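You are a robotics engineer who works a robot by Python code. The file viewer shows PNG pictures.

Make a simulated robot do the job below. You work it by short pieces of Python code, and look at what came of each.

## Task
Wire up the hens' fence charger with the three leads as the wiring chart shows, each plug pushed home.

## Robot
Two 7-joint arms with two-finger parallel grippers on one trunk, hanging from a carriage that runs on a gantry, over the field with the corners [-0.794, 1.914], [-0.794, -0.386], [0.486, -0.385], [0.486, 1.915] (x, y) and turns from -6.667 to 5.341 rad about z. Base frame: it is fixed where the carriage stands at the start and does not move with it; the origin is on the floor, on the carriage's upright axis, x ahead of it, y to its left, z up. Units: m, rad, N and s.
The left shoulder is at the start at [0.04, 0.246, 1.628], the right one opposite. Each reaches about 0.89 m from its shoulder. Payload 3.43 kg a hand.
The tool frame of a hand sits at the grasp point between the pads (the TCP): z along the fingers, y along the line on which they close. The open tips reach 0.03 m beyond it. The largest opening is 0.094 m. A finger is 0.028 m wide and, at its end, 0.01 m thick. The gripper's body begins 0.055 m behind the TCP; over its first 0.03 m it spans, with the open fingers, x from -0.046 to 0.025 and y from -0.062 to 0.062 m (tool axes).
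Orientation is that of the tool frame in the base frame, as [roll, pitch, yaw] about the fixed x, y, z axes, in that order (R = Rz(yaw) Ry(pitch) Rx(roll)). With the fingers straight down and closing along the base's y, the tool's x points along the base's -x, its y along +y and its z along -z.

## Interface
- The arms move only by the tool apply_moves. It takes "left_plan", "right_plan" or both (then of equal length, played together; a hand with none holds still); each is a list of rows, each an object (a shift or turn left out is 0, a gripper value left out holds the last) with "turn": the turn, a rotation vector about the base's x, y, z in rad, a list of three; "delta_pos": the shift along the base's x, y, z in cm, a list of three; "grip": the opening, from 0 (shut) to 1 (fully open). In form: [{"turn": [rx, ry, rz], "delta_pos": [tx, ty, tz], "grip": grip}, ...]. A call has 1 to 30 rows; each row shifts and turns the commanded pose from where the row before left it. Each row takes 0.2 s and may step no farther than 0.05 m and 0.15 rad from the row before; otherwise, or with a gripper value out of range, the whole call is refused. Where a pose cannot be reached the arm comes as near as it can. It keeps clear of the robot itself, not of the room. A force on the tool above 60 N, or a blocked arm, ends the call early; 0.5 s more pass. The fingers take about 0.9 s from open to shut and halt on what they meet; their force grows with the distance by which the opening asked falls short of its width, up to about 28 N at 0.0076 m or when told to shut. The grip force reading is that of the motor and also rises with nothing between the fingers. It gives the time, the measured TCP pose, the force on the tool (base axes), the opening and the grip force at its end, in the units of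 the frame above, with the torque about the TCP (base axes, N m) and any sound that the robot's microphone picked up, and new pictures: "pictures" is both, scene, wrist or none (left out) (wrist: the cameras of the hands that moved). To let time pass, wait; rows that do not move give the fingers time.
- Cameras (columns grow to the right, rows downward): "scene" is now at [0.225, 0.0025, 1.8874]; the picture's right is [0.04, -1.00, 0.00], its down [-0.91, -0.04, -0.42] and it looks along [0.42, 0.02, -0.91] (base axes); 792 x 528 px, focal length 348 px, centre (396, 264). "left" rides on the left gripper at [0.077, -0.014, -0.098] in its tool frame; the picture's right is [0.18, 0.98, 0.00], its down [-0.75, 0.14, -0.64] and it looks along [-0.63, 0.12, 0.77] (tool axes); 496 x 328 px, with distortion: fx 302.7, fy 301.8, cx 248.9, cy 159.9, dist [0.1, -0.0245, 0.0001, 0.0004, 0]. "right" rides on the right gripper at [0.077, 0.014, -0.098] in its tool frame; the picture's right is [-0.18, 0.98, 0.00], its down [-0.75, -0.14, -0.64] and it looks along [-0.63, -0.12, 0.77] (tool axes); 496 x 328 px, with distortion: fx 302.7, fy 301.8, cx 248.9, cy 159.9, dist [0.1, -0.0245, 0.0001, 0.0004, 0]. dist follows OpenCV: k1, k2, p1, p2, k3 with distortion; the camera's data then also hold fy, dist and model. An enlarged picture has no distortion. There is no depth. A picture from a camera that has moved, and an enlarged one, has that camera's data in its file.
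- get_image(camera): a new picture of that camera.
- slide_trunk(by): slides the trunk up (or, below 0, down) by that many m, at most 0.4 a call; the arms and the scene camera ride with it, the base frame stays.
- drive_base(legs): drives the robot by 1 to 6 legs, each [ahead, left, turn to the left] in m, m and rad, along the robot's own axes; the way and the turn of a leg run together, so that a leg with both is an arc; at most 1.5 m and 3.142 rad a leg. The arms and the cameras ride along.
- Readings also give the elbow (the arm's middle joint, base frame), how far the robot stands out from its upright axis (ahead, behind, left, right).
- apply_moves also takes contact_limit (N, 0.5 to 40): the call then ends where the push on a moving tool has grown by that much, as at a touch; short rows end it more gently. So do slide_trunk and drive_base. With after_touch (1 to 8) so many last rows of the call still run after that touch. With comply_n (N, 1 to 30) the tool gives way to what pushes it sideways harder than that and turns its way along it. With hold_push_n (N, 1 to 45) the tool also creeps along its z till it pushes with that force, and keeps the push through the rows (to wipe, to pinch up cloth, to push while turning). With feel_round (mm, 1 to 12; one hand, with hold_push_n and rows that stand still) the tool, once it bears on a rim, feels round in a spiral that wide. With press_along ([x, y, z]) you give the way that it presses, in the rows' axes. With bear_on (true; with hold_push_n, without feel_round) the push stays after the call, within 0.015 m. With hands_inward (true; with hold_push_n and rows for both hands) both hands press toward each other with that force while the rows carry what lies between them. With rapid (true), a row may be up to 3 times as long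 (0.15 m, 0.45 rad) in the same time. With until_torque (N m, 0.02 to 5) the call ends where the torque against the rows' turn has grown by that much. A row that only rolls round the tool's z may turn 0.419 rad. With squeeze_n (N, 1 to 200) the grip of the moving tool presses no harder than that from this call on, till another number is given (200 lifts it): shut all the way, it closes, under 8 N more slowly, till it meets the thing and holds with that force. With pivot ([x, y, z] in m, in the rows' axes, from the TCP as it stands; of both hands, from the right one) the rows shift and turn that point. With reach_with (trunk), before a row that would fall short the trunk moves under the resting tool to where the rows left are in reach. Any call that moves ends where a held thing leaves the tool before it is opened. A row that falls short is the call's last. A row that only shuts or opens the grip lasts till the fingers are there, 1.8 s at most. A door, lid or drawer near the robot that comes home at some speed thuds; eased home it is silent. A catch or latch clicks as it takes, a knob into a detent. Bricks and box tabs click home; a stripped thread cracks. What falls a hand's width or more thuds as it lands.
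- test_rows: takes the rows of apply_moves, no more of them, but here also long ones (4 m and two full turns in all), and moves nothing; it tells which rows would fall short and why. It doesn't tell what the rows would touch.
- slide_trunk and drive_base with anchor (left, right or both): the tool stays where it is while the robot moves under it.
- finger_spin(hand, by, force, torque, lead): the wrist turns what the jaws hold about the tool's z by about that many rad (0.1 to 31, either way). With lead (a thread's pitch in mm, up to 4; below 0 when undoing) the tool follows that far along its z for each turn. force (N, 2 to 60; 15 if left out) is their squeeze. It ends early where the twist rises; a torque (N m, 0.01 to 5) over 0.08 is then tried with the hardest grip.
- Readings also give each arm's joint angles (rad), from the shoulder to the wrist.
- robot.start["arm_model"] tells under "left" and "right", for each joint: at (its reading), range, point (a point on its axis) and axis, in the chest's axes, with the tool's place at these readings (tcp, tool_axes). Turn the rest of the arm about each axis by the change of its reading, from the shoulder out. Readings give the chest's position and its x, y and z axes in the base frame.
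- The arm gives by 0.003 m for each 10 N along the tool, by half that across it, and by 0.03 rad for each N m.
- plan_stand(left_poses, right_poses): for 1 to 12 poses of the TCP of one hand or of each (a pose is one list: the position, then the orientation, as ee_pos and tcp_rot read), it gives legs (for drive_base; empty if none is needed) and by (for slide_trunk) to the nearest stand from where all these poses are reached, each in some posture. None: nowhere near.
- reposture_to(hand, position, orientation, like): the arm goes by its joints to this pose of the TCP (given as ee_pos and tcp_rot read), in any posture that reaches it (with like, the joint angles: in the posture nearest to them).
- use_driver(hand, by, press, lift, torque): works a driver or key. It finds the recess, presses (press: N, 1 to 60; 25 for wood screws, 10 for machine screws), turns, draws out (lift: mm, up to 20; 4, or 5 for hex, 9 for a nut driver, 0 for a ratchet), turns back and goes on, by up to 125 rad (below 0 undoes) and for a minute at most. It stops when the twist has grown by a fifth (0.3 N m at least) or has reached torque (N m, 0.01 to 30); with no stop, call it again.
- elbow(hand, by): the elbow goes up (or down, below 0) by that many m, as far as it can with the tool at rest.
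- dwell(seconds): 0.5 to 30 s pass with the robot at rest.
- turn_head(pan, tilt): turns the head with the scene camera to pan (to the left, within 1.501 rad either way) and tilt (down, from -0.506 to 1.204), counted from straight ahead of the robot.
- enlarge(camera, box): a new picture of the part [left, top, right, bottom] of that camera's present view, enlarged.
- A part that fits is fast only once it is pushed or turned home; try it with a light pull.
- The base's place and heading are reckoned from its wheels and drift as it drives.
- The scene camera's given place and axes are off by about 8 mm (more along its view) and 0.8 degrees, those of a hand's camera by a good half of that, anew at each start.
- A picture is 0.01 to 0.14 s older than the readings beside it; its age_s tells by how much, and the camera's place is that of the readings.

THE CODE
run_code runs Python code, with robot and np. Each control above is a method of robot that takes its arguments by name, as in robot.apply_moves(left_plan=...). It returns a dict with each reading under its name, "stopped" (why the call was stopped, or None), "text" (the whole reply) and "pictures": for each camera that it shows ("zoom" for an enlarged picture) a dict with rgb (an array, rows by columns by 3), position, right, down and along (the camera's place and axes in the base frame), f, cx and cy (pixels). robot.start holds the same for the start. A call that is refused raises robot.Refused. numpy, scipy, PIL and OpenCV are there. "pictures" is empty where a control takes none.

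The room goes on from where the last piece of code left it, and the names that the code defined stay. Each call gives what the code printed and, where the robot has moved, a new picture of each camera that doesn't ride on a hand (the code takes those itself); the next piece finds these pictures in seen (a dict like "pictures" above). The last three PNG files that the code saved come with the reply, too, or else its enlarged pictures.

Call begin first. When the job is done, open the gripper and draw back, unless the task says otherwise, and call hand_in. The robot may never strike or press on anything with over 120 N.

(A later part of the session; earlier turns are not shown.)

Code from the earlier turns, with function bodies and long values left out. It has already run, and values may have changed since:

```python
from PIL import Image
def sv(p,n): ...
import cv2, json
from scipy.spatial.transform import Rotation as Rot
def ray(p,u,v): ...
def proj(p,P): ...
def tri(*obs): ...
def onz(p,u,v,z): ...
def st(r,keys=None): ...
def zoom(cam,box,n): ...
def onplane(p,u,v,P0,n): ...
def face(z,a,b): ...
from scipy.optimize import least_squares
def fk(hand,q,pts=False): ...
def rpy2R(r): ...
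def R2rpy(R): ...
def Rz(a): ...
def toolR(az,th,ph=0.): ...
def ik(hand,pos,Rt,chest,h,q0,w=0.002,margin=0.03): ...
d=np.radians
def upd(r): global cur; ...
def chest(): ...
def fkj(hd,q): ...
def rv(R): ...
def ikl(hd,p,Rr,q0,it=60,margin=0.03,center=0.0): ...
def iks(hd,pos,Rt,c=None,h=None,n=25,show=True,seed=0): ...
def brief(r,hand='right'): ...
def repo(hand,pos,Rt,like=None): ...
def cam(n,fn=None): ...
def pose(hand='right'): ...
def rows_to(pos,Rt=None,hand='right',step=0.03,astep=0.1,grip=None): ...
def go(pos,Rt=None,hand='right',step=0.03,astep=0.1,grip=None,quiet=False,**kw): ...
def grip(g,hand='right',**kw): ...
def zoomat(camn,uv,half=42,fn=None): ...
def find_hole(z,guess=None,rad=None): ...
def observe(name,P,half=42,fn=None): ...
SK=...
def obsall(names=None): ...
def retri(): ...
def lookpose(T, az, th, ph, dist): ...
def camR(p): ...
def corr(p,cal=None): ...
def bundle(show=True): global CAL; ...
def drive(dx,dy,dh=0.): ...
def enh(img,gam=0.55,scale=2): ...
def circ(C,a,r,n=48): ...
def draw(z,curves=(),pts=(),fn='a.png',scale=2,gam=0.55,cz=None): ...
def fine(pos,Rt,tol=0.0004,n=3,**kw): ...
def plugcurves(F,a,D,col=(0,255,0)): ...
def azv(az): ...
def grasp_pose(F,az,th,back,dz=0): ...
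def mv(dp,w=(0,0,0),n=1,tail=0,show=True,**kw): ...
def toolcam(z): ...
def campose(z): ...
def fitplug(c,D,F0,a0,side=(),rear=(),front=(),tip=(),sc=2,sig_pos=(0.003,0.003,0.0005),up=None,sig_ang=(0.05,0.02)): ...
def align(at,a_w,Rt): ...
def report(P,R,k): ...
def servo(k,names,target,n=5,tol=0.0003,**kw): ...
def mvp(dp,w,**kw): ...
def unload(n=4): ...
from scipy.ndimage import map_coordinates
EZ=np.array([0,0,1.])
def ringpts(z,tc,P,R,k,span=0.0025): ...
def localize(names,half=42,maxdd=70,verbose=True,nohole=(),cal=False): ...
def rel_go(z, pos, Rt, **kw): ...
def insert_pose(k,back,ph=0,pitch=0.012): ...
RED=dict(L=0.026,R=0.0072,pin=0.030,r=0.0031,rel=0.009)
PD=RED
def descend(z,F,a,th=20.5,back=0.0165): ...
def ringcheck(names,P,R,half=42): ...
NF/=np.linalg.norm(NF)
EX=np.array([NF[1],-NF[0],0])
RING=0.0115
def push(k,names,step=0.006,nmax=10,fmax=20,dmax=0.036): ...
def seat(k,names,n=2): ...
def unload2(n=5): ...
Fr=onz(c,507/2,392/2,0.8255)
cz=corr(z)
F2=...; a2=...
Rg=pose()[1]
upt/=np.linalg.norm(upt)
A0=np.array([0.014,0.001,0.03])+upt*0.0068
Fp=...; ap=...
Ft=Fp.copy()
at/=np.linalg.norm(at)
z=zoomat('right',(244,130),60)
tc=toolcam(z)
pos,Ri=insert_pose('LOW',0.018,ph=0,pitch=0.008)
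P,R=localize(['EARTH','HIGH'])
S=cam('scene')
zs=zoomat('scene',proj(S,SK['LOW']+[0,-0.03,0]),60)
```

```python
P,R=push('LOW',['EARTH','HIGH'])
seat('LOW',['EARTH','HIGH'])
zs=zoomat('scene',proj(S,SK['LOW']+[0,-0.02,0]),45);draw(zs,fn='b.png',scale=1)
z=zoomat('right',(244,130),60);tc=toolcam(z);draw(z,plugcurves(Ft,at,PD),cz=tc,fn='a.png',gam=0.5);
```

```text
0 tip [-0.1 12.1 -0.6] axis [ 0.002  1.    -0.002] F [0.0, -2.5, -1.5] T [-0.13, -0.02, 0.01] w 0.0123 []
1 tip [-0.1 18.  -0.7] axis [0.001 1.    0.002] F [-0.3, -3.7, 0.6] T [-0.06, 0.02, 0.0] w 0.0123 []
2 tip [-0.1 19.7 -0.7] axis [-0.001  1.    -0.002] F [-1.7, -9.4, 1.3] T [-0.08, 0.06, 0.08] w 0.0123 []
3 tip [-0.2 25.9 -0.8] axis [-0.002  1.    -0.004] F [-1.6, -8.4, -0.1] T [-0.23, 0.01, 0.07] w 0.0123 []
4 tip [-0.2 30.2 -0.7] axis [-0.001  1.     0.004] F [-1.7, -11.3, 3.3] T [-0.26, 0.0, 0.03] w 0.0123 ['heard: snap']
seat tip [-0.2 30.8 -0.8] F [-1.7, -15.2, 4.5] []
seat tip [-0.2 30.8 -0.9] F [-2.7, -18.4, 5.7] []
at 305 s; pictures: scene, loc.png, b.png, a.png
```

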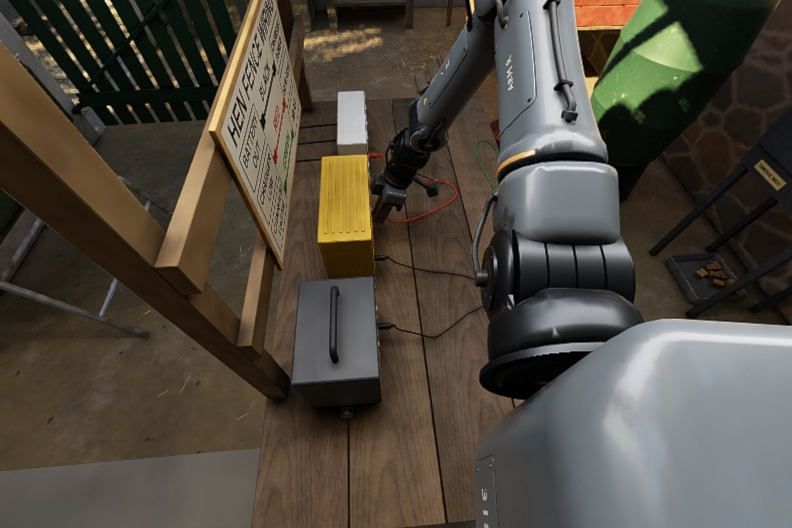

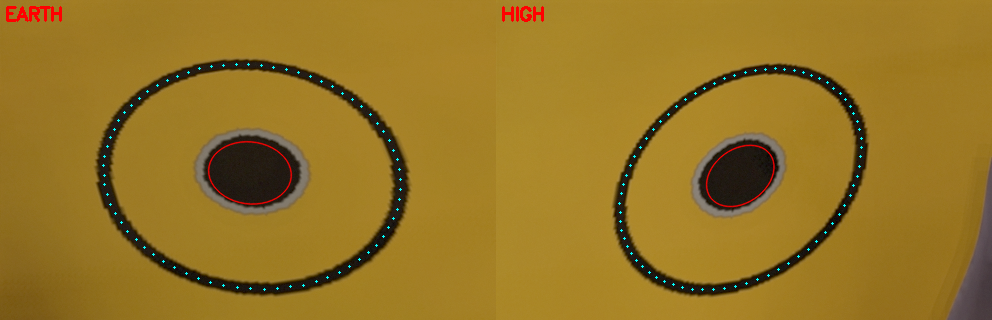

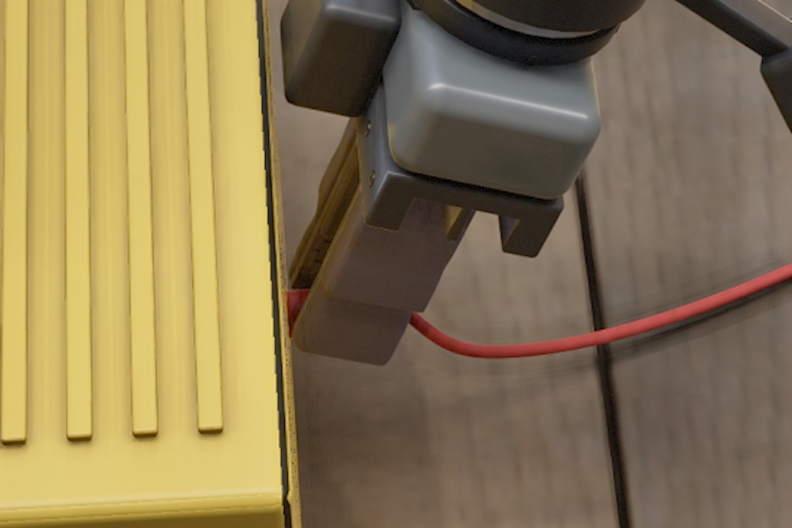

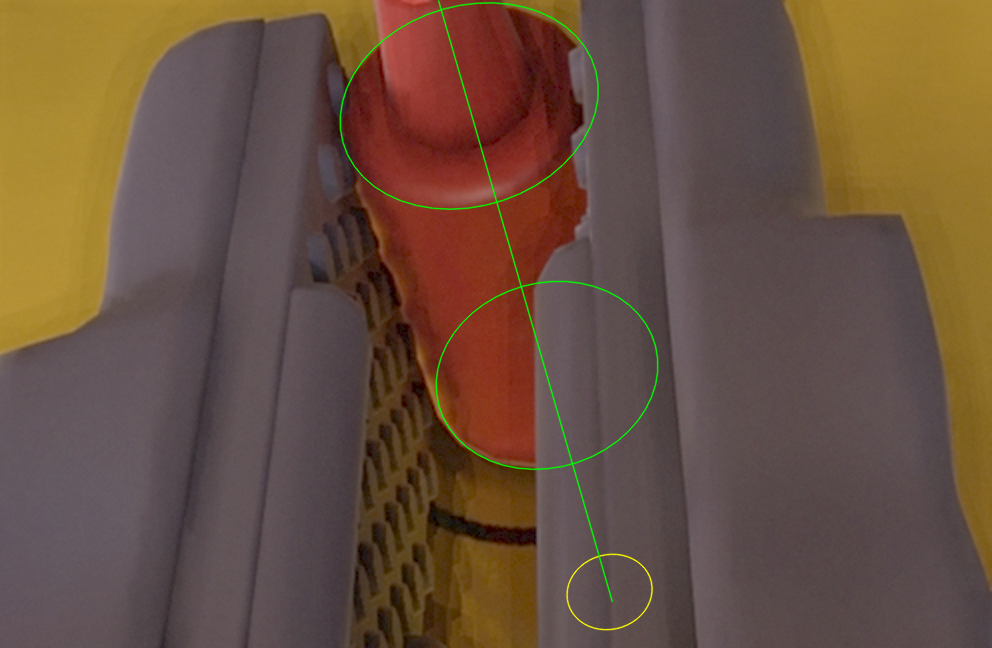

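```python
unload2()
P,R=localize(['EARTH','HIGH']);e=report(P,R,'LOW')
grip(0.3)
P0,R0=pose();mv(-R0[:,2]*0.055,n=6)
p=cam('right','r.png');z=zoomat('right',proj(corr(p),SK['LOW']+[0,-0.012,0]),50);draw(z,fn='a.png')
zs=zoomat('scene',proj(S,SK['LOW']+[0,-0.02,0]),40);draw(zs,fn='b.png',scale=1);
```

```text
F [1.6, -2.6, -0.7] [-0.19, 0.0, -0.05] [0.001 1.    0.003]
F [2.3, -0.7, -2.5] [-0.17, -0.03, -0.08] [-0.001  1.     0.004]
loc ['EARTH', 'HIGH'] {'EARTH': 72, 'HIGH': 72} dP mm [ 0.   0.4 -0.9] dR [ 0.0038  0.0011 -0.0029] ring rms mm 0.03
tip - hole mm [-0.16 30.84 -0.31] axis [0.003 1.    0.008]
right pos [0.7368, 0.2852, 0.8956] rot [3.138, 0.37, -1.566] F [-0.1, -0.7, 0.6] T [-0.01, 0.03, 0.03] w 0.0283 gf 0.1
   q [-0.023, 2.023, -1.25, 1.77, 0.106, 0.276, 1.593] elbow [0.6089, 0.1201, 1.3991] chest [0.0447, 0.151, 1.2764] t 308.4 ["right joints allow a turn about the tool's z of: [1.571, -5.061]"]
right pos [0.7371, 0.267, 0.9472] rot [3.138, 0.37, -1.566] F [-0.5, 0.1, 0.0] T [-0.01, -0.02, -0.03] w 0.0283 gf 0.1
   q [0.028, 2.171, -1.326, 1.854, 0.15, 0.34, 1.611] elbow [0.5857, 0.1119, 1.4447] chest [0.0447, 0.1511, 1.2763] t 310.1 ["right joints allow a turn about the tool's z of: [1.571, -5.061]"]
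at 310 s; pictures: scene, r.png, a.png, b.png
```

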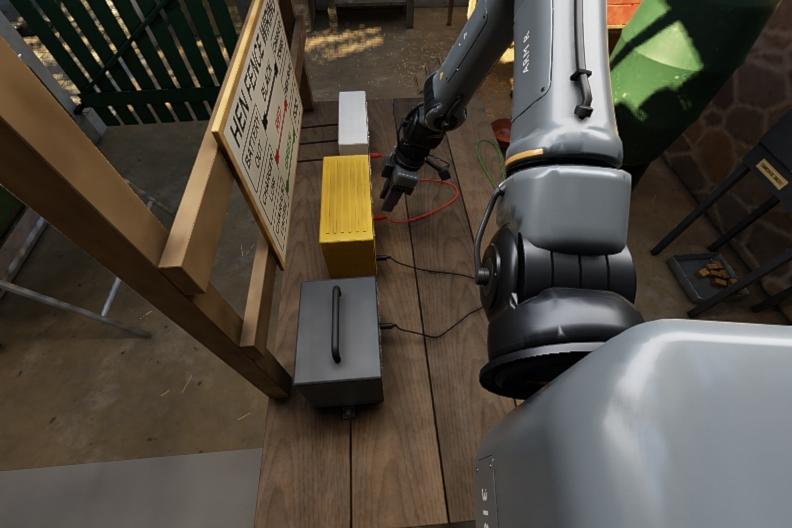

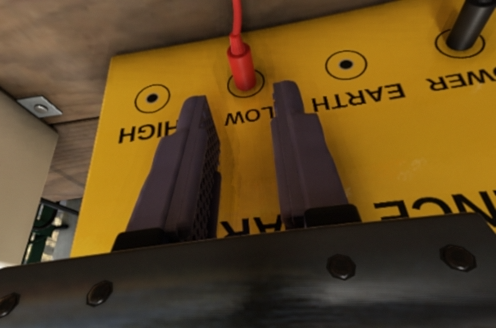

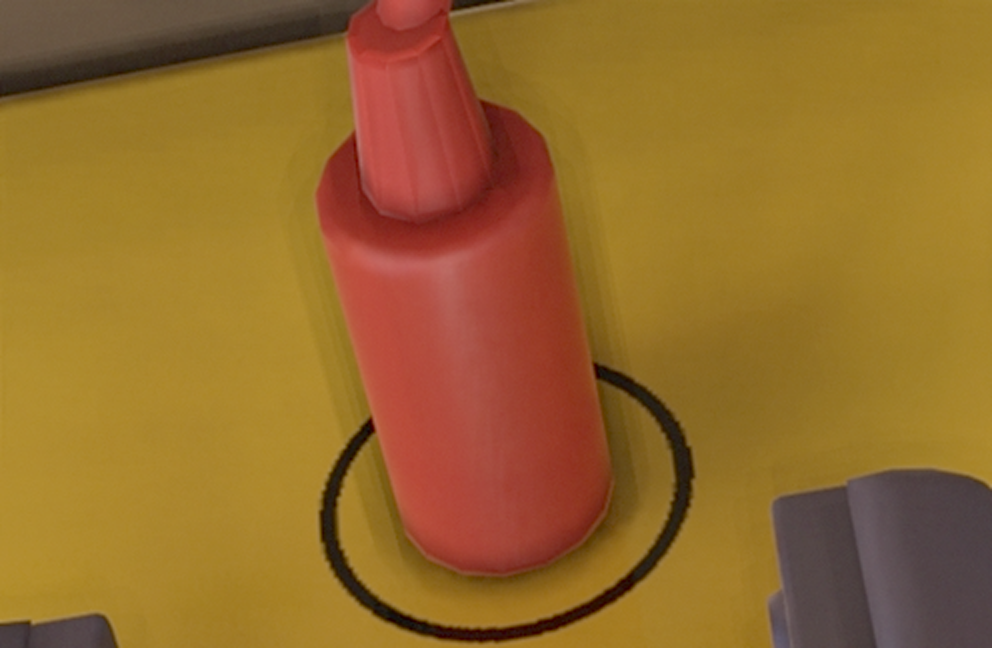

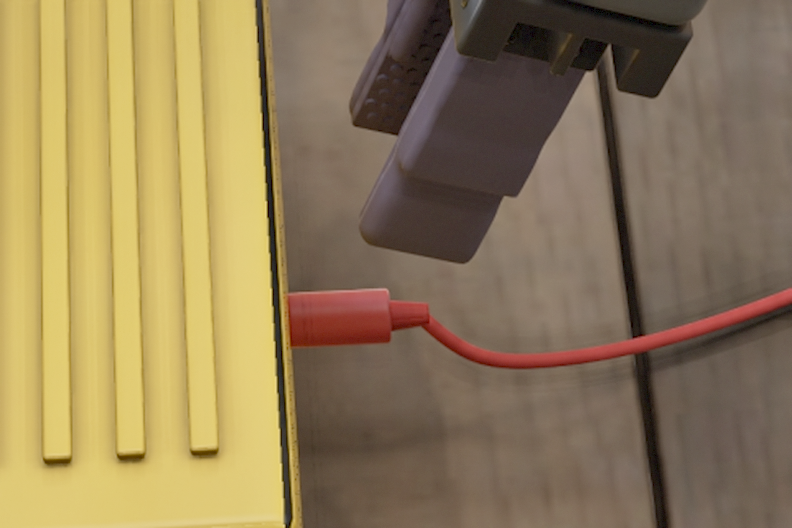

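```python
go([0.80,0.16,1.12],toolR(d(90),d(20),d(-30)),grip=0.14)
r=upd(robot.slide_trunk(by=-0.155));brief(r);print(r['left_ee_pos'],r['left_elbow'],r['left_force'])
pos,Ri=insert_pose('ROD',0.03,ph=-60,pitch=0.008);print(pos)
rows=rows_to(pos,Ri,astep=0.07)
print(robot.test_rows(right_plan=rows+[{'delta_pos':[0,1.5,0]}]*5)['text'])
iks('right',pos,Ri);
```

```text
right pos [0.7999, 0.1599, 1.1205] rot [-2.591, 0.303, -1.392] F [0.1, -0.5, 0.3] T [0.01, 0.02, 0.05] w 0.0133 gf 0.1
   q [-0.367, 2.56, -1.733, 1.993, 0.887, 0.028, 1.59] elbow [0.5171, 0.2133, 1.5253] chest [0.0447, 0.151, 1.276] t 312.6 ["right joints allow a turn about the tool's z of: [1.396, -4.712]"]
   err 0.0005 None
right pos [0.8013, 0.1597, 0.9658] rot [-2.591, 0.304, -1.39] F [0.1, 0.4, 0.3] T [-0.01, 0.01, 0.03] w 0.0133 gf 0.1
   q [-0.365, 2.557, -1.733, 1.997, 0.885, 0.024, 1.587] elbow [0.5196, 0.2126, 1.3721] chest [0.0446, 0.1518, 1.1239] t 315.1 []
[-0.0979, 0.4388, 0.6874] [-0.2436, 0.1099, 0.8097] [-0.2, -0.3, -0.4]
[1.1134 0.2242 0.8813]
every row is in reach
  q [ 0.18  1.63 -1.33  0.63  0.24  0.11  1.16] elbow [0.63 0.11 1.11] margin 0.59
  q [-0.12  1.15  1.1   0.51 -0.54 -0.26 -0.82] elbow [0.61 0.11 1.01] margin 0.48
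  q [ 1.5   1.25  2.3   0.52  0.54 -0.34  2.39] elbow [0.63 0.19 1.1 ] margin 0.27
  q [2.61 1.49 2.34 0.61 0.32 0.08 1.34] elbow [0.63 0.13 1.12] margin 0.23
at 315 s; pictures: scene
```

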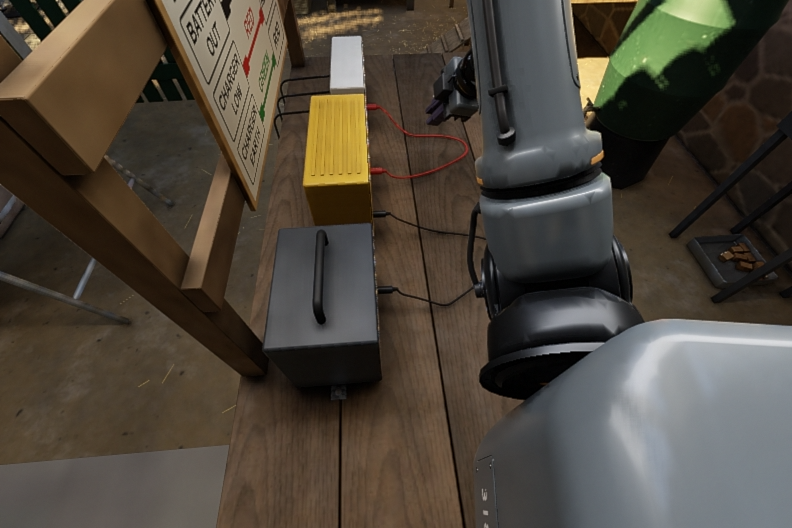

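```python
go([1.0,0.19,0.95],toolR(d(90),d(20),d(-52)),step=0.02)
go(pos+[-0.01,-0.01,0.03],Ri,step=0.015)
go(pos,Ri,step=0.008,contact_limit=4)
P,R=localize(['ORCH','ROD']);e=report(P,R,'ROD');p=cam('right','r.png')
S=cam('scene');zs=zoomat('scene',proj(S,SK['ROD']+[-0.05,-0.08,0]),90);draw(zs,fn='b.png',scale=1);
```

```text
right pos [1.0031, 0.1901, 0.9551] rot [-2.203, 0.21, -1.296] F [-0.5, 0.1, -0.3] T [-0.01, -0.03, 0.0] w 0.0133 gf 0.1
   q [-0.377, 2.201, -1.501, 1.375, 0.625, -0.182, 1.672] elbow [0.5937, 0.175, 1.2822] chest [0.0454, 0.1502, 1.1217] t 317.7 ["right joints allow a turn about the tool's z of: [3.491, -5.061]"]
   err 0.006 None
right pos [1.1, 0.2158, 0.9069] rot [-2.07, 0.186, -1.256] F [0.2, -0.5, 1.2] T [-0.01, 0.01, -0.01] w 0.0133 gf 0.2
   q [-0.459, 1.812, -1.159, 0.787, 0.44, -0.051, 1.58] elbow [0.6326, 0.1368, 1.163] chest [0.045, 0.1514, 1.1206] t 319.7 ["right joints allow a turn about the tool's z of: [3.84, -5.061]"]
   err 0.0057 None
right pos [1.1133, 0.2234, 0.882] rot [-2.063, 0.183, -1.245] F [0.1, 0.4, 0.4] T [0.01, 0.01, 0.03] w 0.0133 gf 0.0
   q [-0.485, 1.656, -0.864, 0.616, 0.332, 0.075, 1.349] elbow [0.6325, 0.1253, 1.1154] chest [0.045, 0.1513, 1.1206] t 321.2 ["right joints allow a turn about the tool's z of: [1.745, -4.712]"]
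   err 0.0011 None
loc [] {'ROD': 19} dP mm [-10.7 -20.6   0.8] dR [0.0006 0.0001 0.001 ] ring rms mm 0.26
tip - hole mm [-11.57 -50.78   0.45] axis [-0.01   1.     0.007]
at 321 s; pictures: scene, loc.png, r.png, b.png
```

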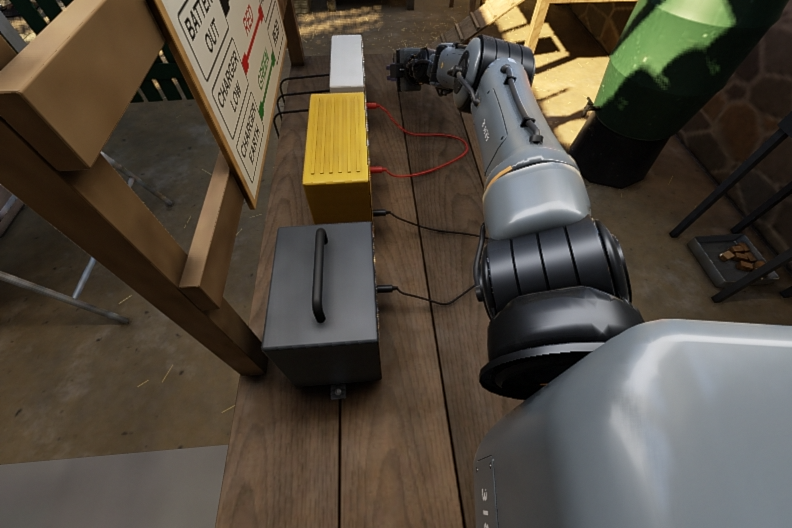

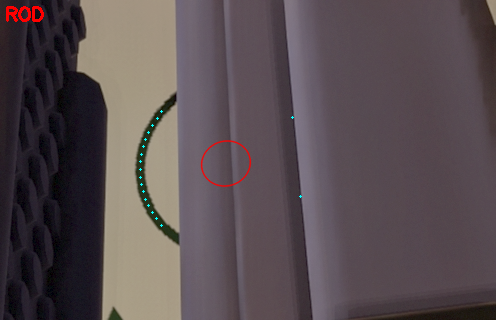

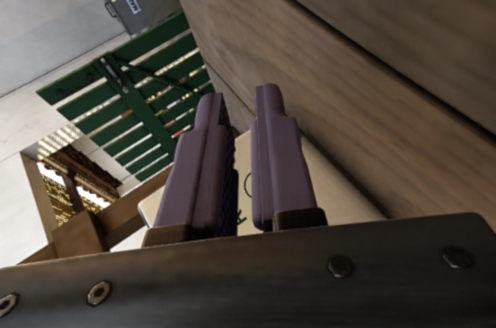

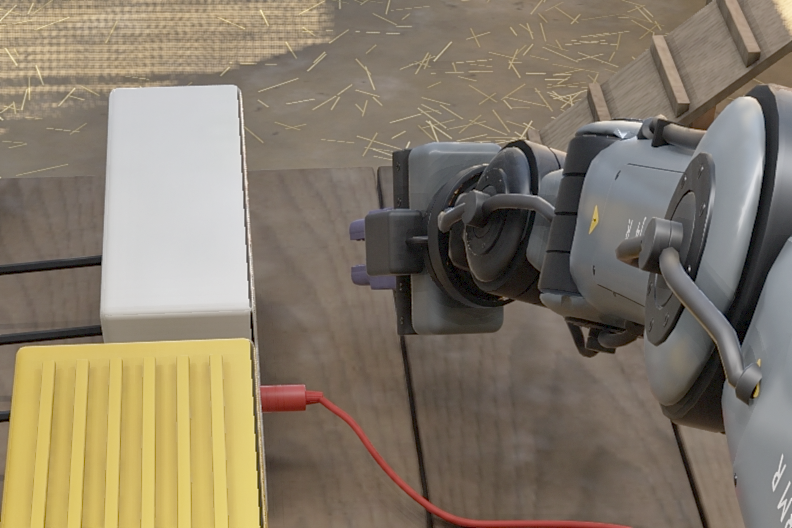

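```python
go(pos+[-0.015,-0.02,0.04],Ri,step=0.015,quiet=True)
go([0.98,0.16,0.98],toolR(d(90),d(20),d(-45)),step=0.03,quiet=True)
go([0.82,0.08,1.0],toolR(d(130),d(20),d(-10)),step=0.03,quiet=True,grip=0.28)
r=upd(robot.slide_trunk(by=0.08));brief(r)
GRN=dict(RED);PD=GRN
G1=np.array([0.6516,-0.0331,0.8255]);aG=azv(180.3)
pos,Rt=grasp_pose(G1,180.3,20.5,0.017,0.03)
print(robot.test_rows(right_plan=rows_to(pos,Rt))['text'])
go(pos+[0,0,0.03],Rt,grip=0.28,quiet=True);go(pos,Rt)
p=cam('right','r.png');z=zoomat('right',proj(corr(p),G1),75)
draw(z,plugcurves(G1,aG,GRN),cz=corr(z),fn='a.png',gam=0.7);
```

```text
right pos [0.8229, 0.0802, 1.0788] rot [-2.963, 0.344, -0.807] F [0.0, 0.3, 0.2] T [-0.01, 0.0, 0.01] w 0.0262 gf 0.0
   q [0.058, 2.267, -1.977, 1.239, 1.203, 0.988, 1.45] elbow [0.5657, 0.0906, 1.3974] chest [0.045, 0.1496, 1.2011] t 327.9 []
every row is in reach
right pos [0.6776, -0.0318, 0.8862] rot [-3.141, 0.353, 0.006] F [-0.1, 0.3, -0.5] T [-0.01, 0.0, 0.0] w 0.0262 gf 0.0
   q [-0.674, 2.018, -1.765, 1.635, 0.935, 0.656, 0.099] elbow [0.6197, 0.1774, 1.298] chest [0.0444, 0.1522, 1.1998] t 330.8 ["right joints allow a turn about the tool's z of: [4.014, -3.142]"]
   err 0.0032 None
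at 331 s; pictures: scene, r.png, a.png
```

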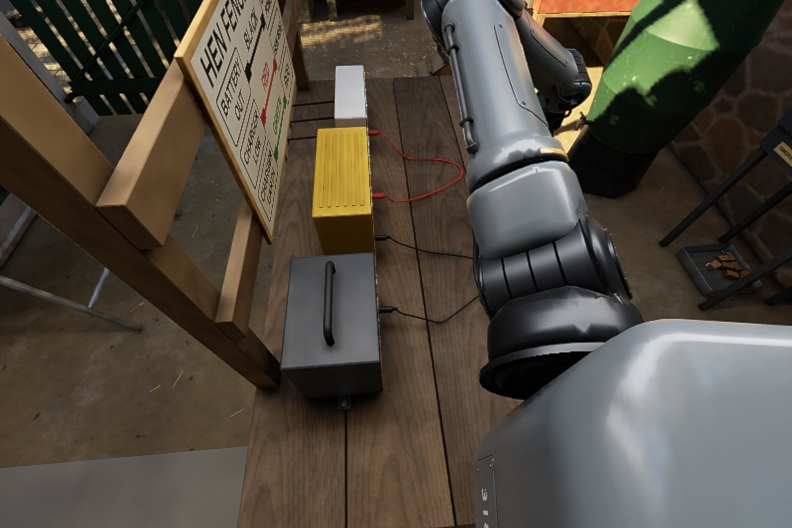

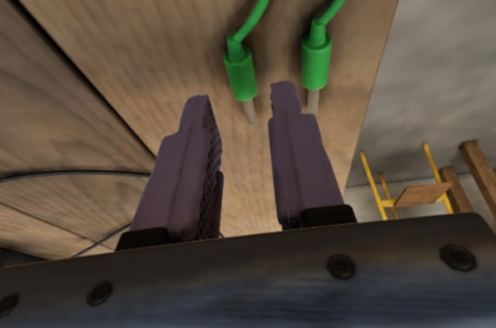

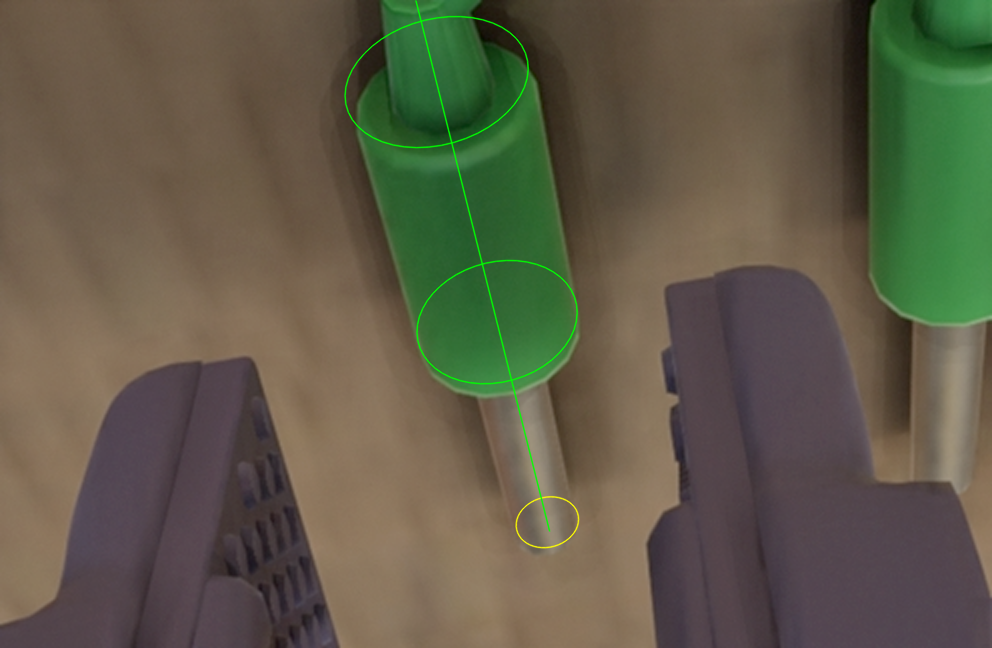

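```python
cz=corr(z)
G1,aG=fitplug(cz,GRN,G1,aG,side=[(370,170),(395,270),(420,350),(545,130),(562,230),(577,320)],rear=[(357,110),(368,82),(485,41),(515,52),(536,78)],front=[(430,370),(455,391),(490,396),(545,380),(573,350)],tip=[(542,532)],sig_pos=(0.005,0.005,0.0005),sig_ang=(0.1,0.01))
print(G1,aG)
z=descend(z,G1,aG,back=0.017)
```

```text
fit [ 0.0024 -0.0001 -0.0005 -0.0216 -0.0116] res [-0.01  0.19 -0.06  0.   -0.01 -0.04 -0.05 -0.05 -0.16 -0.03  0.02 -0.18
 -0.   -0.13 -0.04  0.02 -0.05 -0.03  0.06]
[ 0.6492 -0.033   0.825 ] [-0.9998  0.0163 -0.0116]
right pos [0.6776, -0.0316, 0.8549] rot [-3.141, 0.353, -0.019] F [0.6, 0.0, 0.4] T [0.0, -0.03, 0.03] w 0.0262 gf 0.2
   q [-0.665, 1.962, -1.71, 1.607, 0.874, 0.632, 0.11] elbow [0.6244, 0.1631, 1.2844] chest [0.0445, 0.1522, 1.1997] t 332.5 ["right joints allow a turn about the tool's z of: [4.014, -3.142]"]
right pos [0.6775, -0.0329, 0.8535] rot [-3.141, 0.353, -0.019] F [0.2, -0.1, 0.1] T [-0.02, 0.0, 0.01] w 0.0262 gf 0.1
   q [-0.663, 1.957, -1.707, 1.602, 0.871, 0.634, 0.113] elbow [0.6229, 0.1626, 1.2809] chest [0.0445, 0.1522, 1.1997] t 334.2 ["right joints allow a turn about the tool's z of: [4.014, -3.142]", "stopped in row 6 (right hand): the force on the tool changed by as much as was asked; the commanded pose now lies on the row's line, as far along as the tool got"]
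right pos [0.6775, -0.0329, 0.8535] rot [-3.141, 0.355, -0.019] F [-0.9, -0.2, 3.0] T [-0.01, 0.01, 0.01] w 0.0262 gf 0.1
   q [-0.663, 1.957, -1.707, 1.6, 0.871, 0.634, 0.113] elbow [0.6229, 0.1626, 1.2809] chest [0.0446, 0.1522, 1.1998] t 334.8 ["right joints allow a turn about the tool's z of: [4.014, -3.142]"]
corner [ 0.6815 -0.0323  0.8195]
at 335 s; pictures: scene, c.png
```

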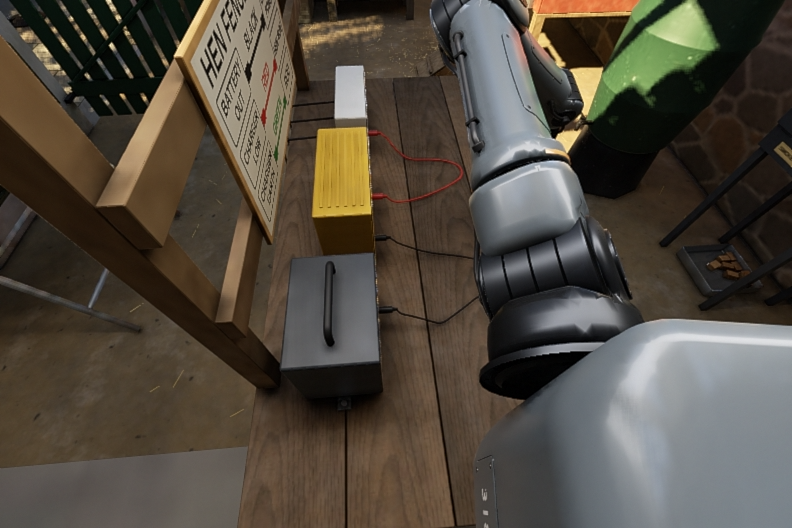

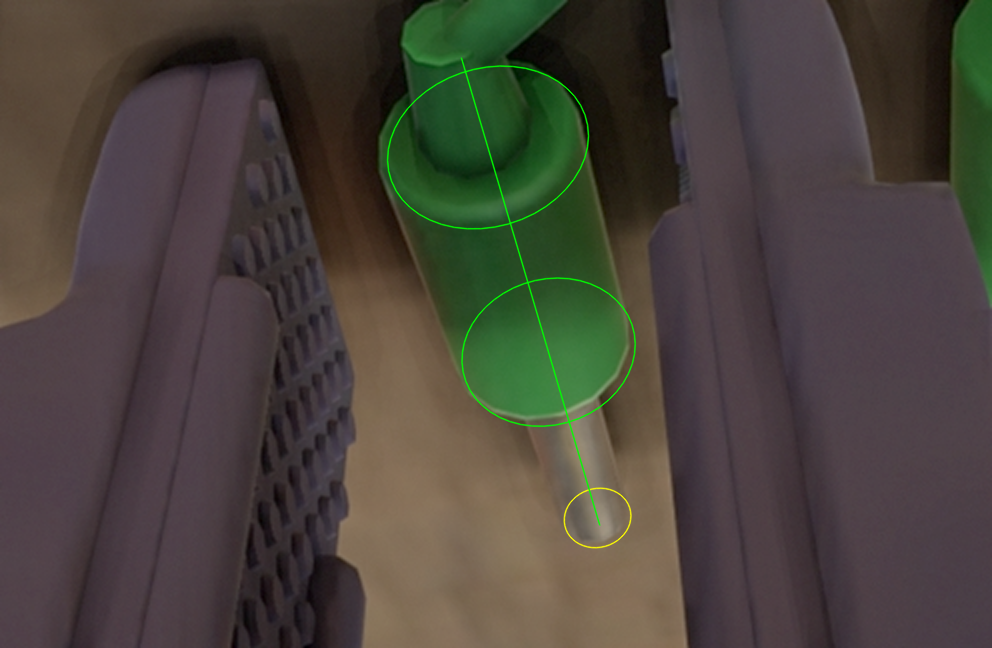

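```python
tc=toolcam(z);Rg=pose()[1]
upt=Rg.T@EZ;upt[1]=0;upt/=np.linalg.norm(upt);at=np.array([upt[2],0,-upt[0]])
A0=np.array([0.014,0.001,0.03])+upt*0.0068;Ft=A0+at*0.031
Fp,ap=fitplug(tc,GRN,Ft,at,side=[(395,205),(430,295),(460,370),(592,165),(612,250),(627,320)],rear=[(379,145),(390,110),(530,63),(560,80),(580,110)],front=[(470,395),(495,412),(530,418),(595,398),(625,360)],tip=[(593,520)],up=upt,sig_pos=(0.003,0.002,0.0005),sig_ang=(0.05,0.01))
print(Fp,ap,np.degrees(np.arcsin(ap[2])))
grip(0.0)
mv([0,0,0.05],n=8)
Ft=Fp.copy();Ft[1]=0.001;at=ap.copy();at[1]=0;at/=np.linalg.norm(at)
z=zoomat('right',(244,130),60);tc=toolcam(z);draw(z,plugcurves(Ft,at,GRN),cz=tc,fn='a.png',gam=0.5)
go([0.86,0.06,0.945],toolR(d(130),d(20),d(-15)),step=0.012,astep=0.07)
r=upd(robot.slide_trunk(by=-0.08,anchor='right'));brief(r)
p=cam('right','r.png')
```

```text
fit [-0.0003  0.0001 -0.0009  0.0066 -0.003 ] res [ 0.01 -0.09 -0.24 -0.    0.05 -0.01 -0.04 -0.02 -0.22 -0.15  0.03  0.03
 -0.06 -0.23 -0.17 -0.08  0.08  0.08  0.07]
[-0.0169  0.0011  0.0352] [-0.9366  0.0066  0.3504] 20.510771877298545
right pos [0.6779, -0.0331, 0.8535] rot [-3.141, 0.355, -0.019] F [-0.6, 0.4, 3.3] T [0.02, -0.03, -0.01] w 0.0128 gf 28.2
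   q [-0.663, 1.955, -1.707, 1.599, 0.871, 0.635, 0.113] elbow [0.6229, 0.1626, 1.2809] chest [0.0446, 0.1522, 1.1997] t 335.6 ["right joints allow a turn about the tool's z of: [4.014, -3.142]"]
right pos [0.6763, -0.0331, 0.9004] rot [-3.141, 0.353, -0.019] F [-1.2, -0.4, 0.1] T [0.0, -0.04, -0.01] w 0.0128 gf 28.1
   q [-0.644, 2.042, -1.813, 1.655, 0.963, 0.675, 0.122] elbow [0.6172, 0.178, 1.31] chest [0.0445, 0.1522, 1.1997] t 337.7 ["right joints allow a turn about the tool's z of: [4.014, -3.142]"]
right pos [0.863, 0.0618, 0.9475] rot [-2.862, 0.339, -0.771] F [-0.8, -0.1, 0.1] T [-0.01, 0.04, 0.0] w 0.0128 gf 28.1
   q [0.298, 1.979, -2.159, 1.058, 1.056, 0.829, 1.26] elbow [0.606, 0.0595, 1.3027] chest [0.0444, 0.1508, 1.203] t 341.7 ["right joints allow a turn about the tool's z of: [3.491, -4.538]"]
   err 0.0043 None
right pos [0.8633, 0.0616, 0.9472] rot [-2.862, 0.343, -0.772] F [-0.7, 0.8, -0.2] T [-0.02, 0.02, 0.03] w 0.0128 gf 28.1
   q [0.286, 2.108, -2.096, 1.058, 1.127, 0.96, 1.368] elbow [0.5844, 0.0551, 1.2646] chest [0.0446, 0.1522, 1.1236] t 343.6 []
at 344 s; pictures: scene, a.png, r.png
```

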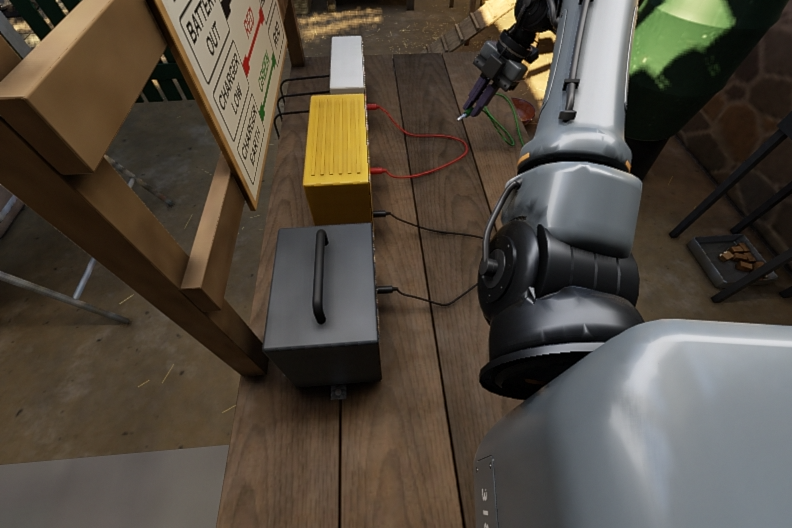

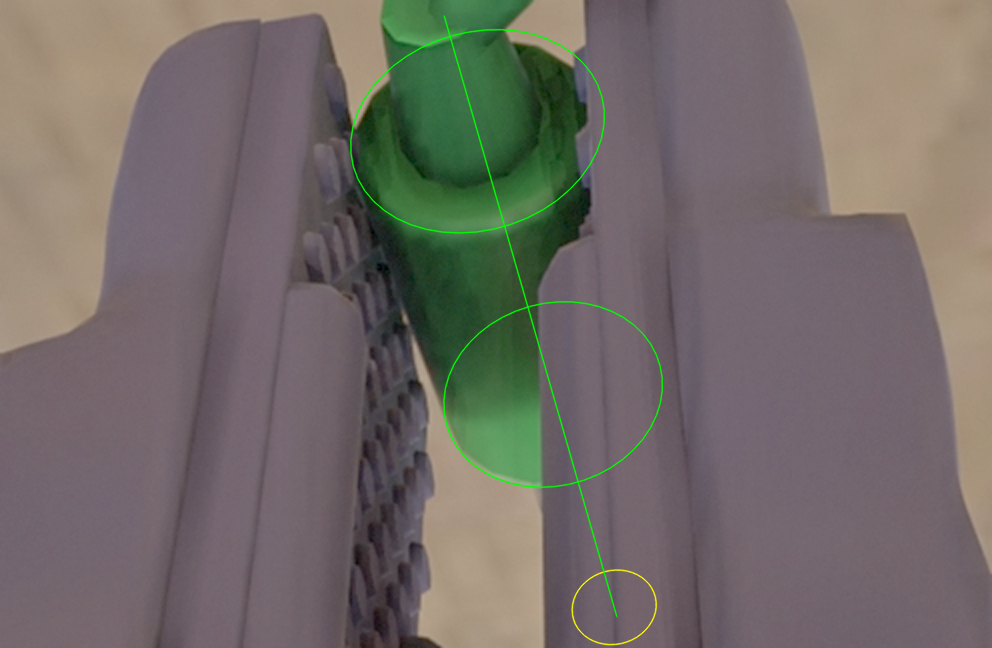

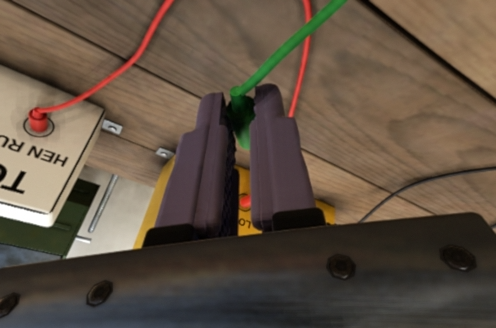

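```python
upv=np.array([-at[2],0,at[0]]);print(upv)
at=at-0.011*upv;at/=np.linalg.norm(at)
def ringpts(z,tc,P,R,k,span=0.0025):
    rgb=cv2.GaussianBlur(z['rgb'].astype(np.float32),(0,0),0.8);g=rgb.max(2);light=k in('OUT','SOLAR');out=[]
    rr=np.linspace(RING-span,RING+span,81);Rc=camR(tc)
    for t in np.linspace(0,2*np.pi,72,endpoint=False):
        W=SK[k]+np.outer(rr,EX*np.cos(t)+EZ*np.sin(t));V=((W-P)@R-tc['position'])@Rc
        u=z['cx']+z['f']*V[:,0]/V[:,2];v=z['cy']+z['f']*V[:,1]/V[:,2]
        if u.min()<1 or v.min()<1 or u.max()>g.shape[1]-2 or v.max()>g.shape[0]-2: continue
        ends=[rgb[int(v[i]),int(u[i])] for i in (3,-4)]
        if not light and any(c[1]<c[2]*1.05 or c[0]<c[1]*0.9 or c[0]>c[1]*1.8 for c in ends): continue
        pr=map_coordinates(g,[v,u],order=1);a,b=pr[:8].mean(),pr[-8:].mean();bg=(a+b)/2
        if abs(a-b)>0.25*max(a,b)+3: continue
        s=(pr-bg) if light else (bg-pr)
        if s.max()<(1.5*bg if light else 0.45*bg): continue
        w=np.clip(s-0.4*s.max(),0,None);idx=np.nonzero(w)[0]
        if idx[-1]-idx[0]>30 or len(idx)!=idx[-1]-idx[0]+1: continue
        out.append(((u*w).sum()/w.sum(),(v*w).sum()/w.sum()))
    return out
pos,Ri=insert_pose('ROD',0.03,ph=-60,pitch=0.006)
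print(robot.test_rows(right_plan=rows_to(pos,Ri,step=0.02,astep=0.07)+[{'delta_pos':[0,1.5,0]}]*5)['text'])
go([1.0,0.15,0.945],toolR(d(95),d(20),d(-48)),step=0.012,astep=0.06)
go(pos+[-0.01,-0.01,0.03],Ri,step=0.012)
pos,Ri=insert_pose('ROD',0.016,ph=-60,pitch=0.006)
go(pos+Ri[:,1]*0.011,Ri,step=0.008,contact_limit=4)
P,R=localize(['ROD']);e=report(P,R,'ROD');print('in tool',R.T@e);p=cam('right','r.png')
z=zoomat('right',(244,130),60);tc=toolcam(z);draw(z,plugcurves(Ft,at,GRN),cz=tc,fn='a.png',gam=0.5);
```

```text
[-0.3504  0.     -0.9366]
every row is in reach
right pos [0.9998, 0.1489, 0.9425] rot [-2.269, 0.231, -1.217] F [0.2, -0.4, -1.0] T [0.0, 0.01, 0.01] w 0.0128 gf 28.1
   q [0.051, 2.129, -1.691, 1.292, 0.604, 0.061, 1.424] elbow [0.5938, 0.0955, 1.2747] chest [0.0449, 0.1521, 1.1211] t 346.9 ["right joints allow a turn about the tool's z of: [3.665, -5.061]"]
   err 0.0027 None
right pos [1.1034, 0.211, 0.9132] rot [-2.066, 0.185, -1.249] F [-0.3, 0.5, 0.3] T [-0.01, 0.02, -0.04] w 0.0128 gf 27.5
   q [-0.016, 1.78, -1.335, 0.798, 0.335, 0.037, 1.339] elbow [0.629, 0.1137, 1.1624] chest [0.0445, 0.1515, 1.1211] t 349.4 ["right joints allow a turn about the tool's z of: [3.84, -5.061]"]
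   err 0.0019 None
right pos [1.1048, 0.2363, 0.8725] rot [-2.064, 0.185, -1.249] F [0.0, 1.2, -1.4] T [0.01, -0.02, 0.0] w 0.0128 gf 28.2
   q [0.0, 1.651, -1.164, 0.7, 0.232, 0.056, 1.171] elbow [0.6318, 0.1166, 1.1199] chest [0.0444, 0.1515, 1.1211] t 351.8 ["right joints allow a turn about the tool's z of: [1.92, -4.712]"]
   err 0.0032 None
loc [] {'ROD': 14} dP mm [-0.1  1.2 -1. ] dR [-0.0001  0.0001  0.0006] ring rms mm 0.03
tip - hole mm [ -8.36 -13.36 -10.82] axis [0.001 1.    0.004]
in tool [ 0.0118  0.0135 -0.0065]
at 352 s; pictures: scene, loc.png, r.png, a.png
```

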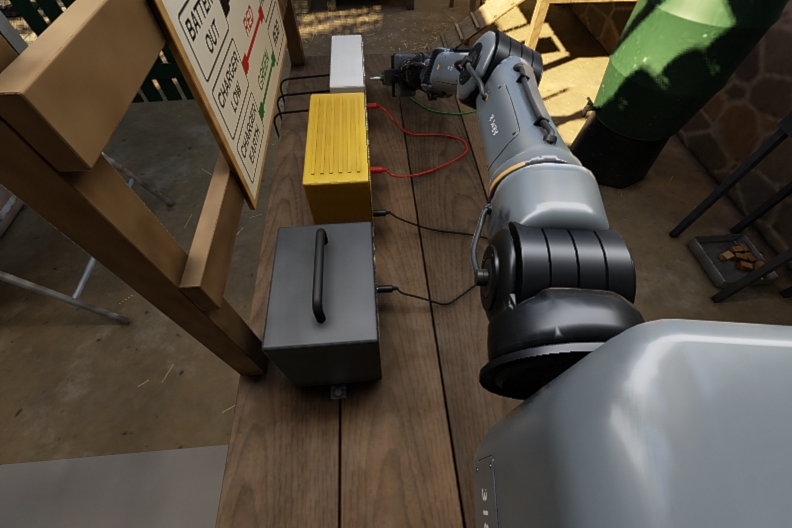

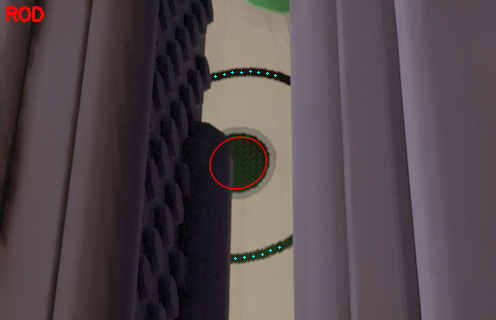

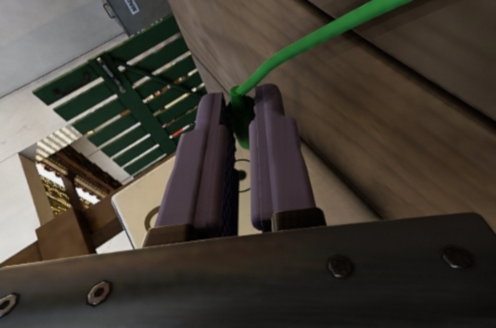

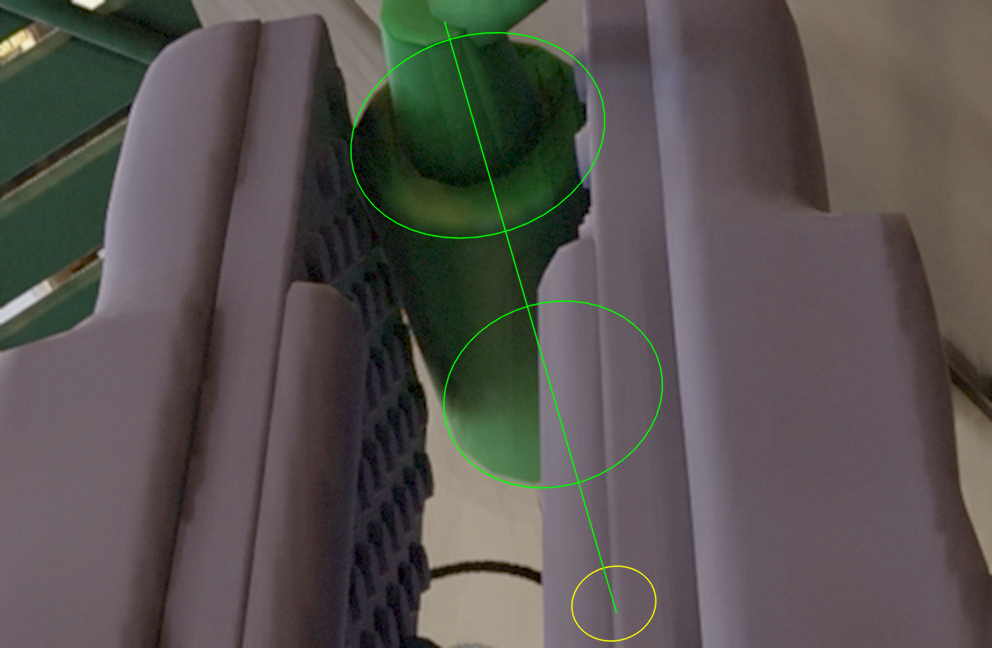

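```python
def loc_arc(k,bias=np.array([0.0004,0.0005,-0.0013]),sig=0.0008):
    P0,R0=pose();p=cam('right');Pc,Rc=campose(p)
    R0=Rot.from_matrix(np.array([R0,Rc])).mean().as_matrix();P0=(P0+Pc)/2+bias
    uv=proj(toolcam(p),R0.T@(SK[k]-P0));z=zoomat('right',uv,50);tc=toolcam(z)
    x=np.zeros(3)
    for it in range(3):
        pts=np.array(ringpts(z,tc,P0+x,R0,k))
        if len(pts)<3: break
        D=np.c_[(pts[:,0]-z['cx'])/z['f'],(pts[:,1]-z['cy'])/z['f'],np.ones(len(pts))]@camR(tc).T@R0.T
        def f(x):
            o=P0+x+R0@tc['position'];Q=o+D*(((SK[k]-o)@NF)/(D@NF))[:,None]
            return np.r_[(np.linalg.norm(Q-SK[k],axis=1)-RING)/0.00006,x/sig]
        s=least_squares(f,x,x_scale=0.001,loss='soft_l1',f_scale=2);x=s.x
    P=P0+x;print('arc pts',len(pts),'dP',np.round(x*1000,2))
    im=draw(z,[(np.array([R0.T@(q-P) for q in circ(SK[k],NF,rr)]),(255,0,0)) for rr in (0.0036,0.0115)]+plugcurves(Ft,at,PD),cz=tc,fn=None)
    for u,v in pts: cv2.circle(im,(int(2*u+.5),int(2*v+.5)),2,(0,255,255),-1)
    Image.fromarray(im).save('loc.png')
    return P,R0
P,R=loc_arc('ROD');e=report(P,R,'ROD')
upw=R@np.array([-at[2],0,at[0]]);print(upw)
tgt=-0.004*NF-0.0007*upw
mv(tgt-e,n=4,tail=1,contact_limit=4)
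P,R=loc_arc('ROD');e=report(P,R,'ROD');print('err',np.round((e-tgt)*1000,2))
S=cam('scene');zs=zoomat('scene',proj(S,SK['ROD']+[0,-0.03,0]),45);draw(zs,fn='b.png',scale=1);
```

```text
arc pts 14 dP [-0.39  1.01  0.15]
tip - hole mm [ -8.25 -13.03 -10.91] axis [0.002 1.    0.004]
[-0.8656 -0.0002  0.5007]
right pos [1.1145, 0.2464, 0.8817] rot [-2.064, 0.185, -1.249] F [0.4, -0.4, 0.1] T [-0.02, 0.01, -0.02] w 0.0128 gf 28.4
   q [0.035, 1.621, -1.077, 0.635, 0.161, 0.115, 1.077] elbow [0.6317, 0.1188, 1.1127] chest [0.0447, 0.1515, 1.1211] t 352.9 ["right joints allow a turn about the tool's z of: [1.92, -4.712]"]
arc pts 13 dP [-0.93  0.42  0.11]
tip - hole mm [ 0.94 -4.35 -0.58] axis [0.003 1.    0.005]
err [ 0.33 -0.35 -0.23]
at 353 s; pictures: scene, loc.png, b.png
```

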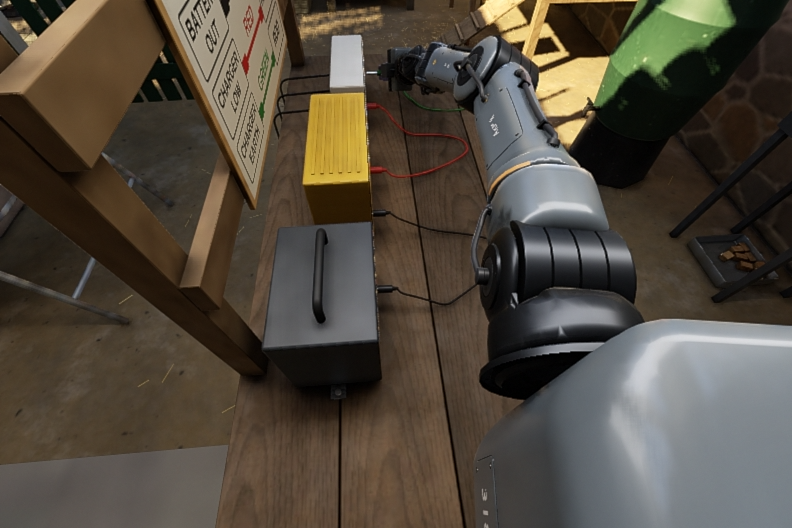

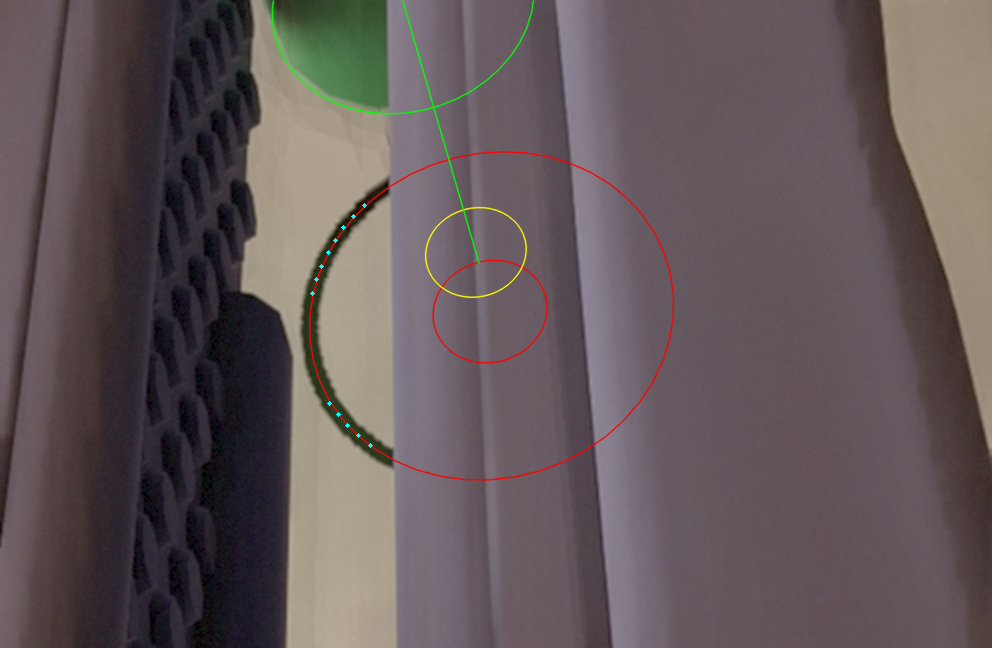

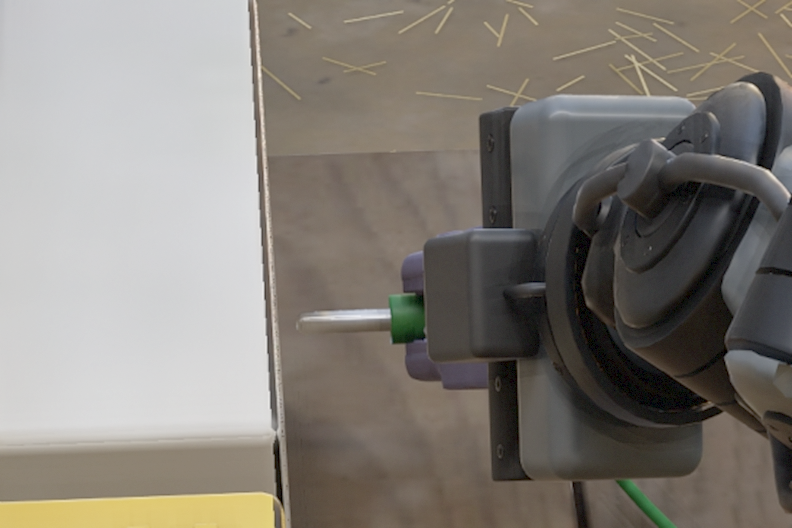

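```python
r=mv(NF*0.013+[-0.0002,0,0.0001],n=18,tail=2,contact_limit=6)
P,R=loc_arc('ROD');e=report(P,R,'ROD')
zs=zoomat('scene',proj(S,SK['ROD']+[0,-0.03,0]),45);draw(zs,fn='b.png',scale=1);
```

```text
right pos [1.1158, 0.2538, 0.8826] rot [-2.064, 0.183, -1.247] F [-1.3, -2.8, 1.3] T [0.02, 0.0, 0.04] w 0.0128 gf 28.3
   q [0.061, 1.602, -1.023, 0.621, 0.113, 0.124, 1.005] elbow [0.6346, 0.1197, 1.1092] chest [0.0442, 0.1505, 1.1213] t 357.0 ["right joints allow a turn about the tool's z of: [1.92, -4.014]", "stopped in row 18 (right hand): the force on the tool changed by as much as was asked; the commanded pose now lies on the row's line, as far along as the tool got"]
arc pts 14 dP [-0.69  0.8   0.28]
tip - hole mm [ 1.88  3.57 -1.06] axis [-0.001  1.     0.003]
at 357 s; pictures: scene, loc.png, b.png
```

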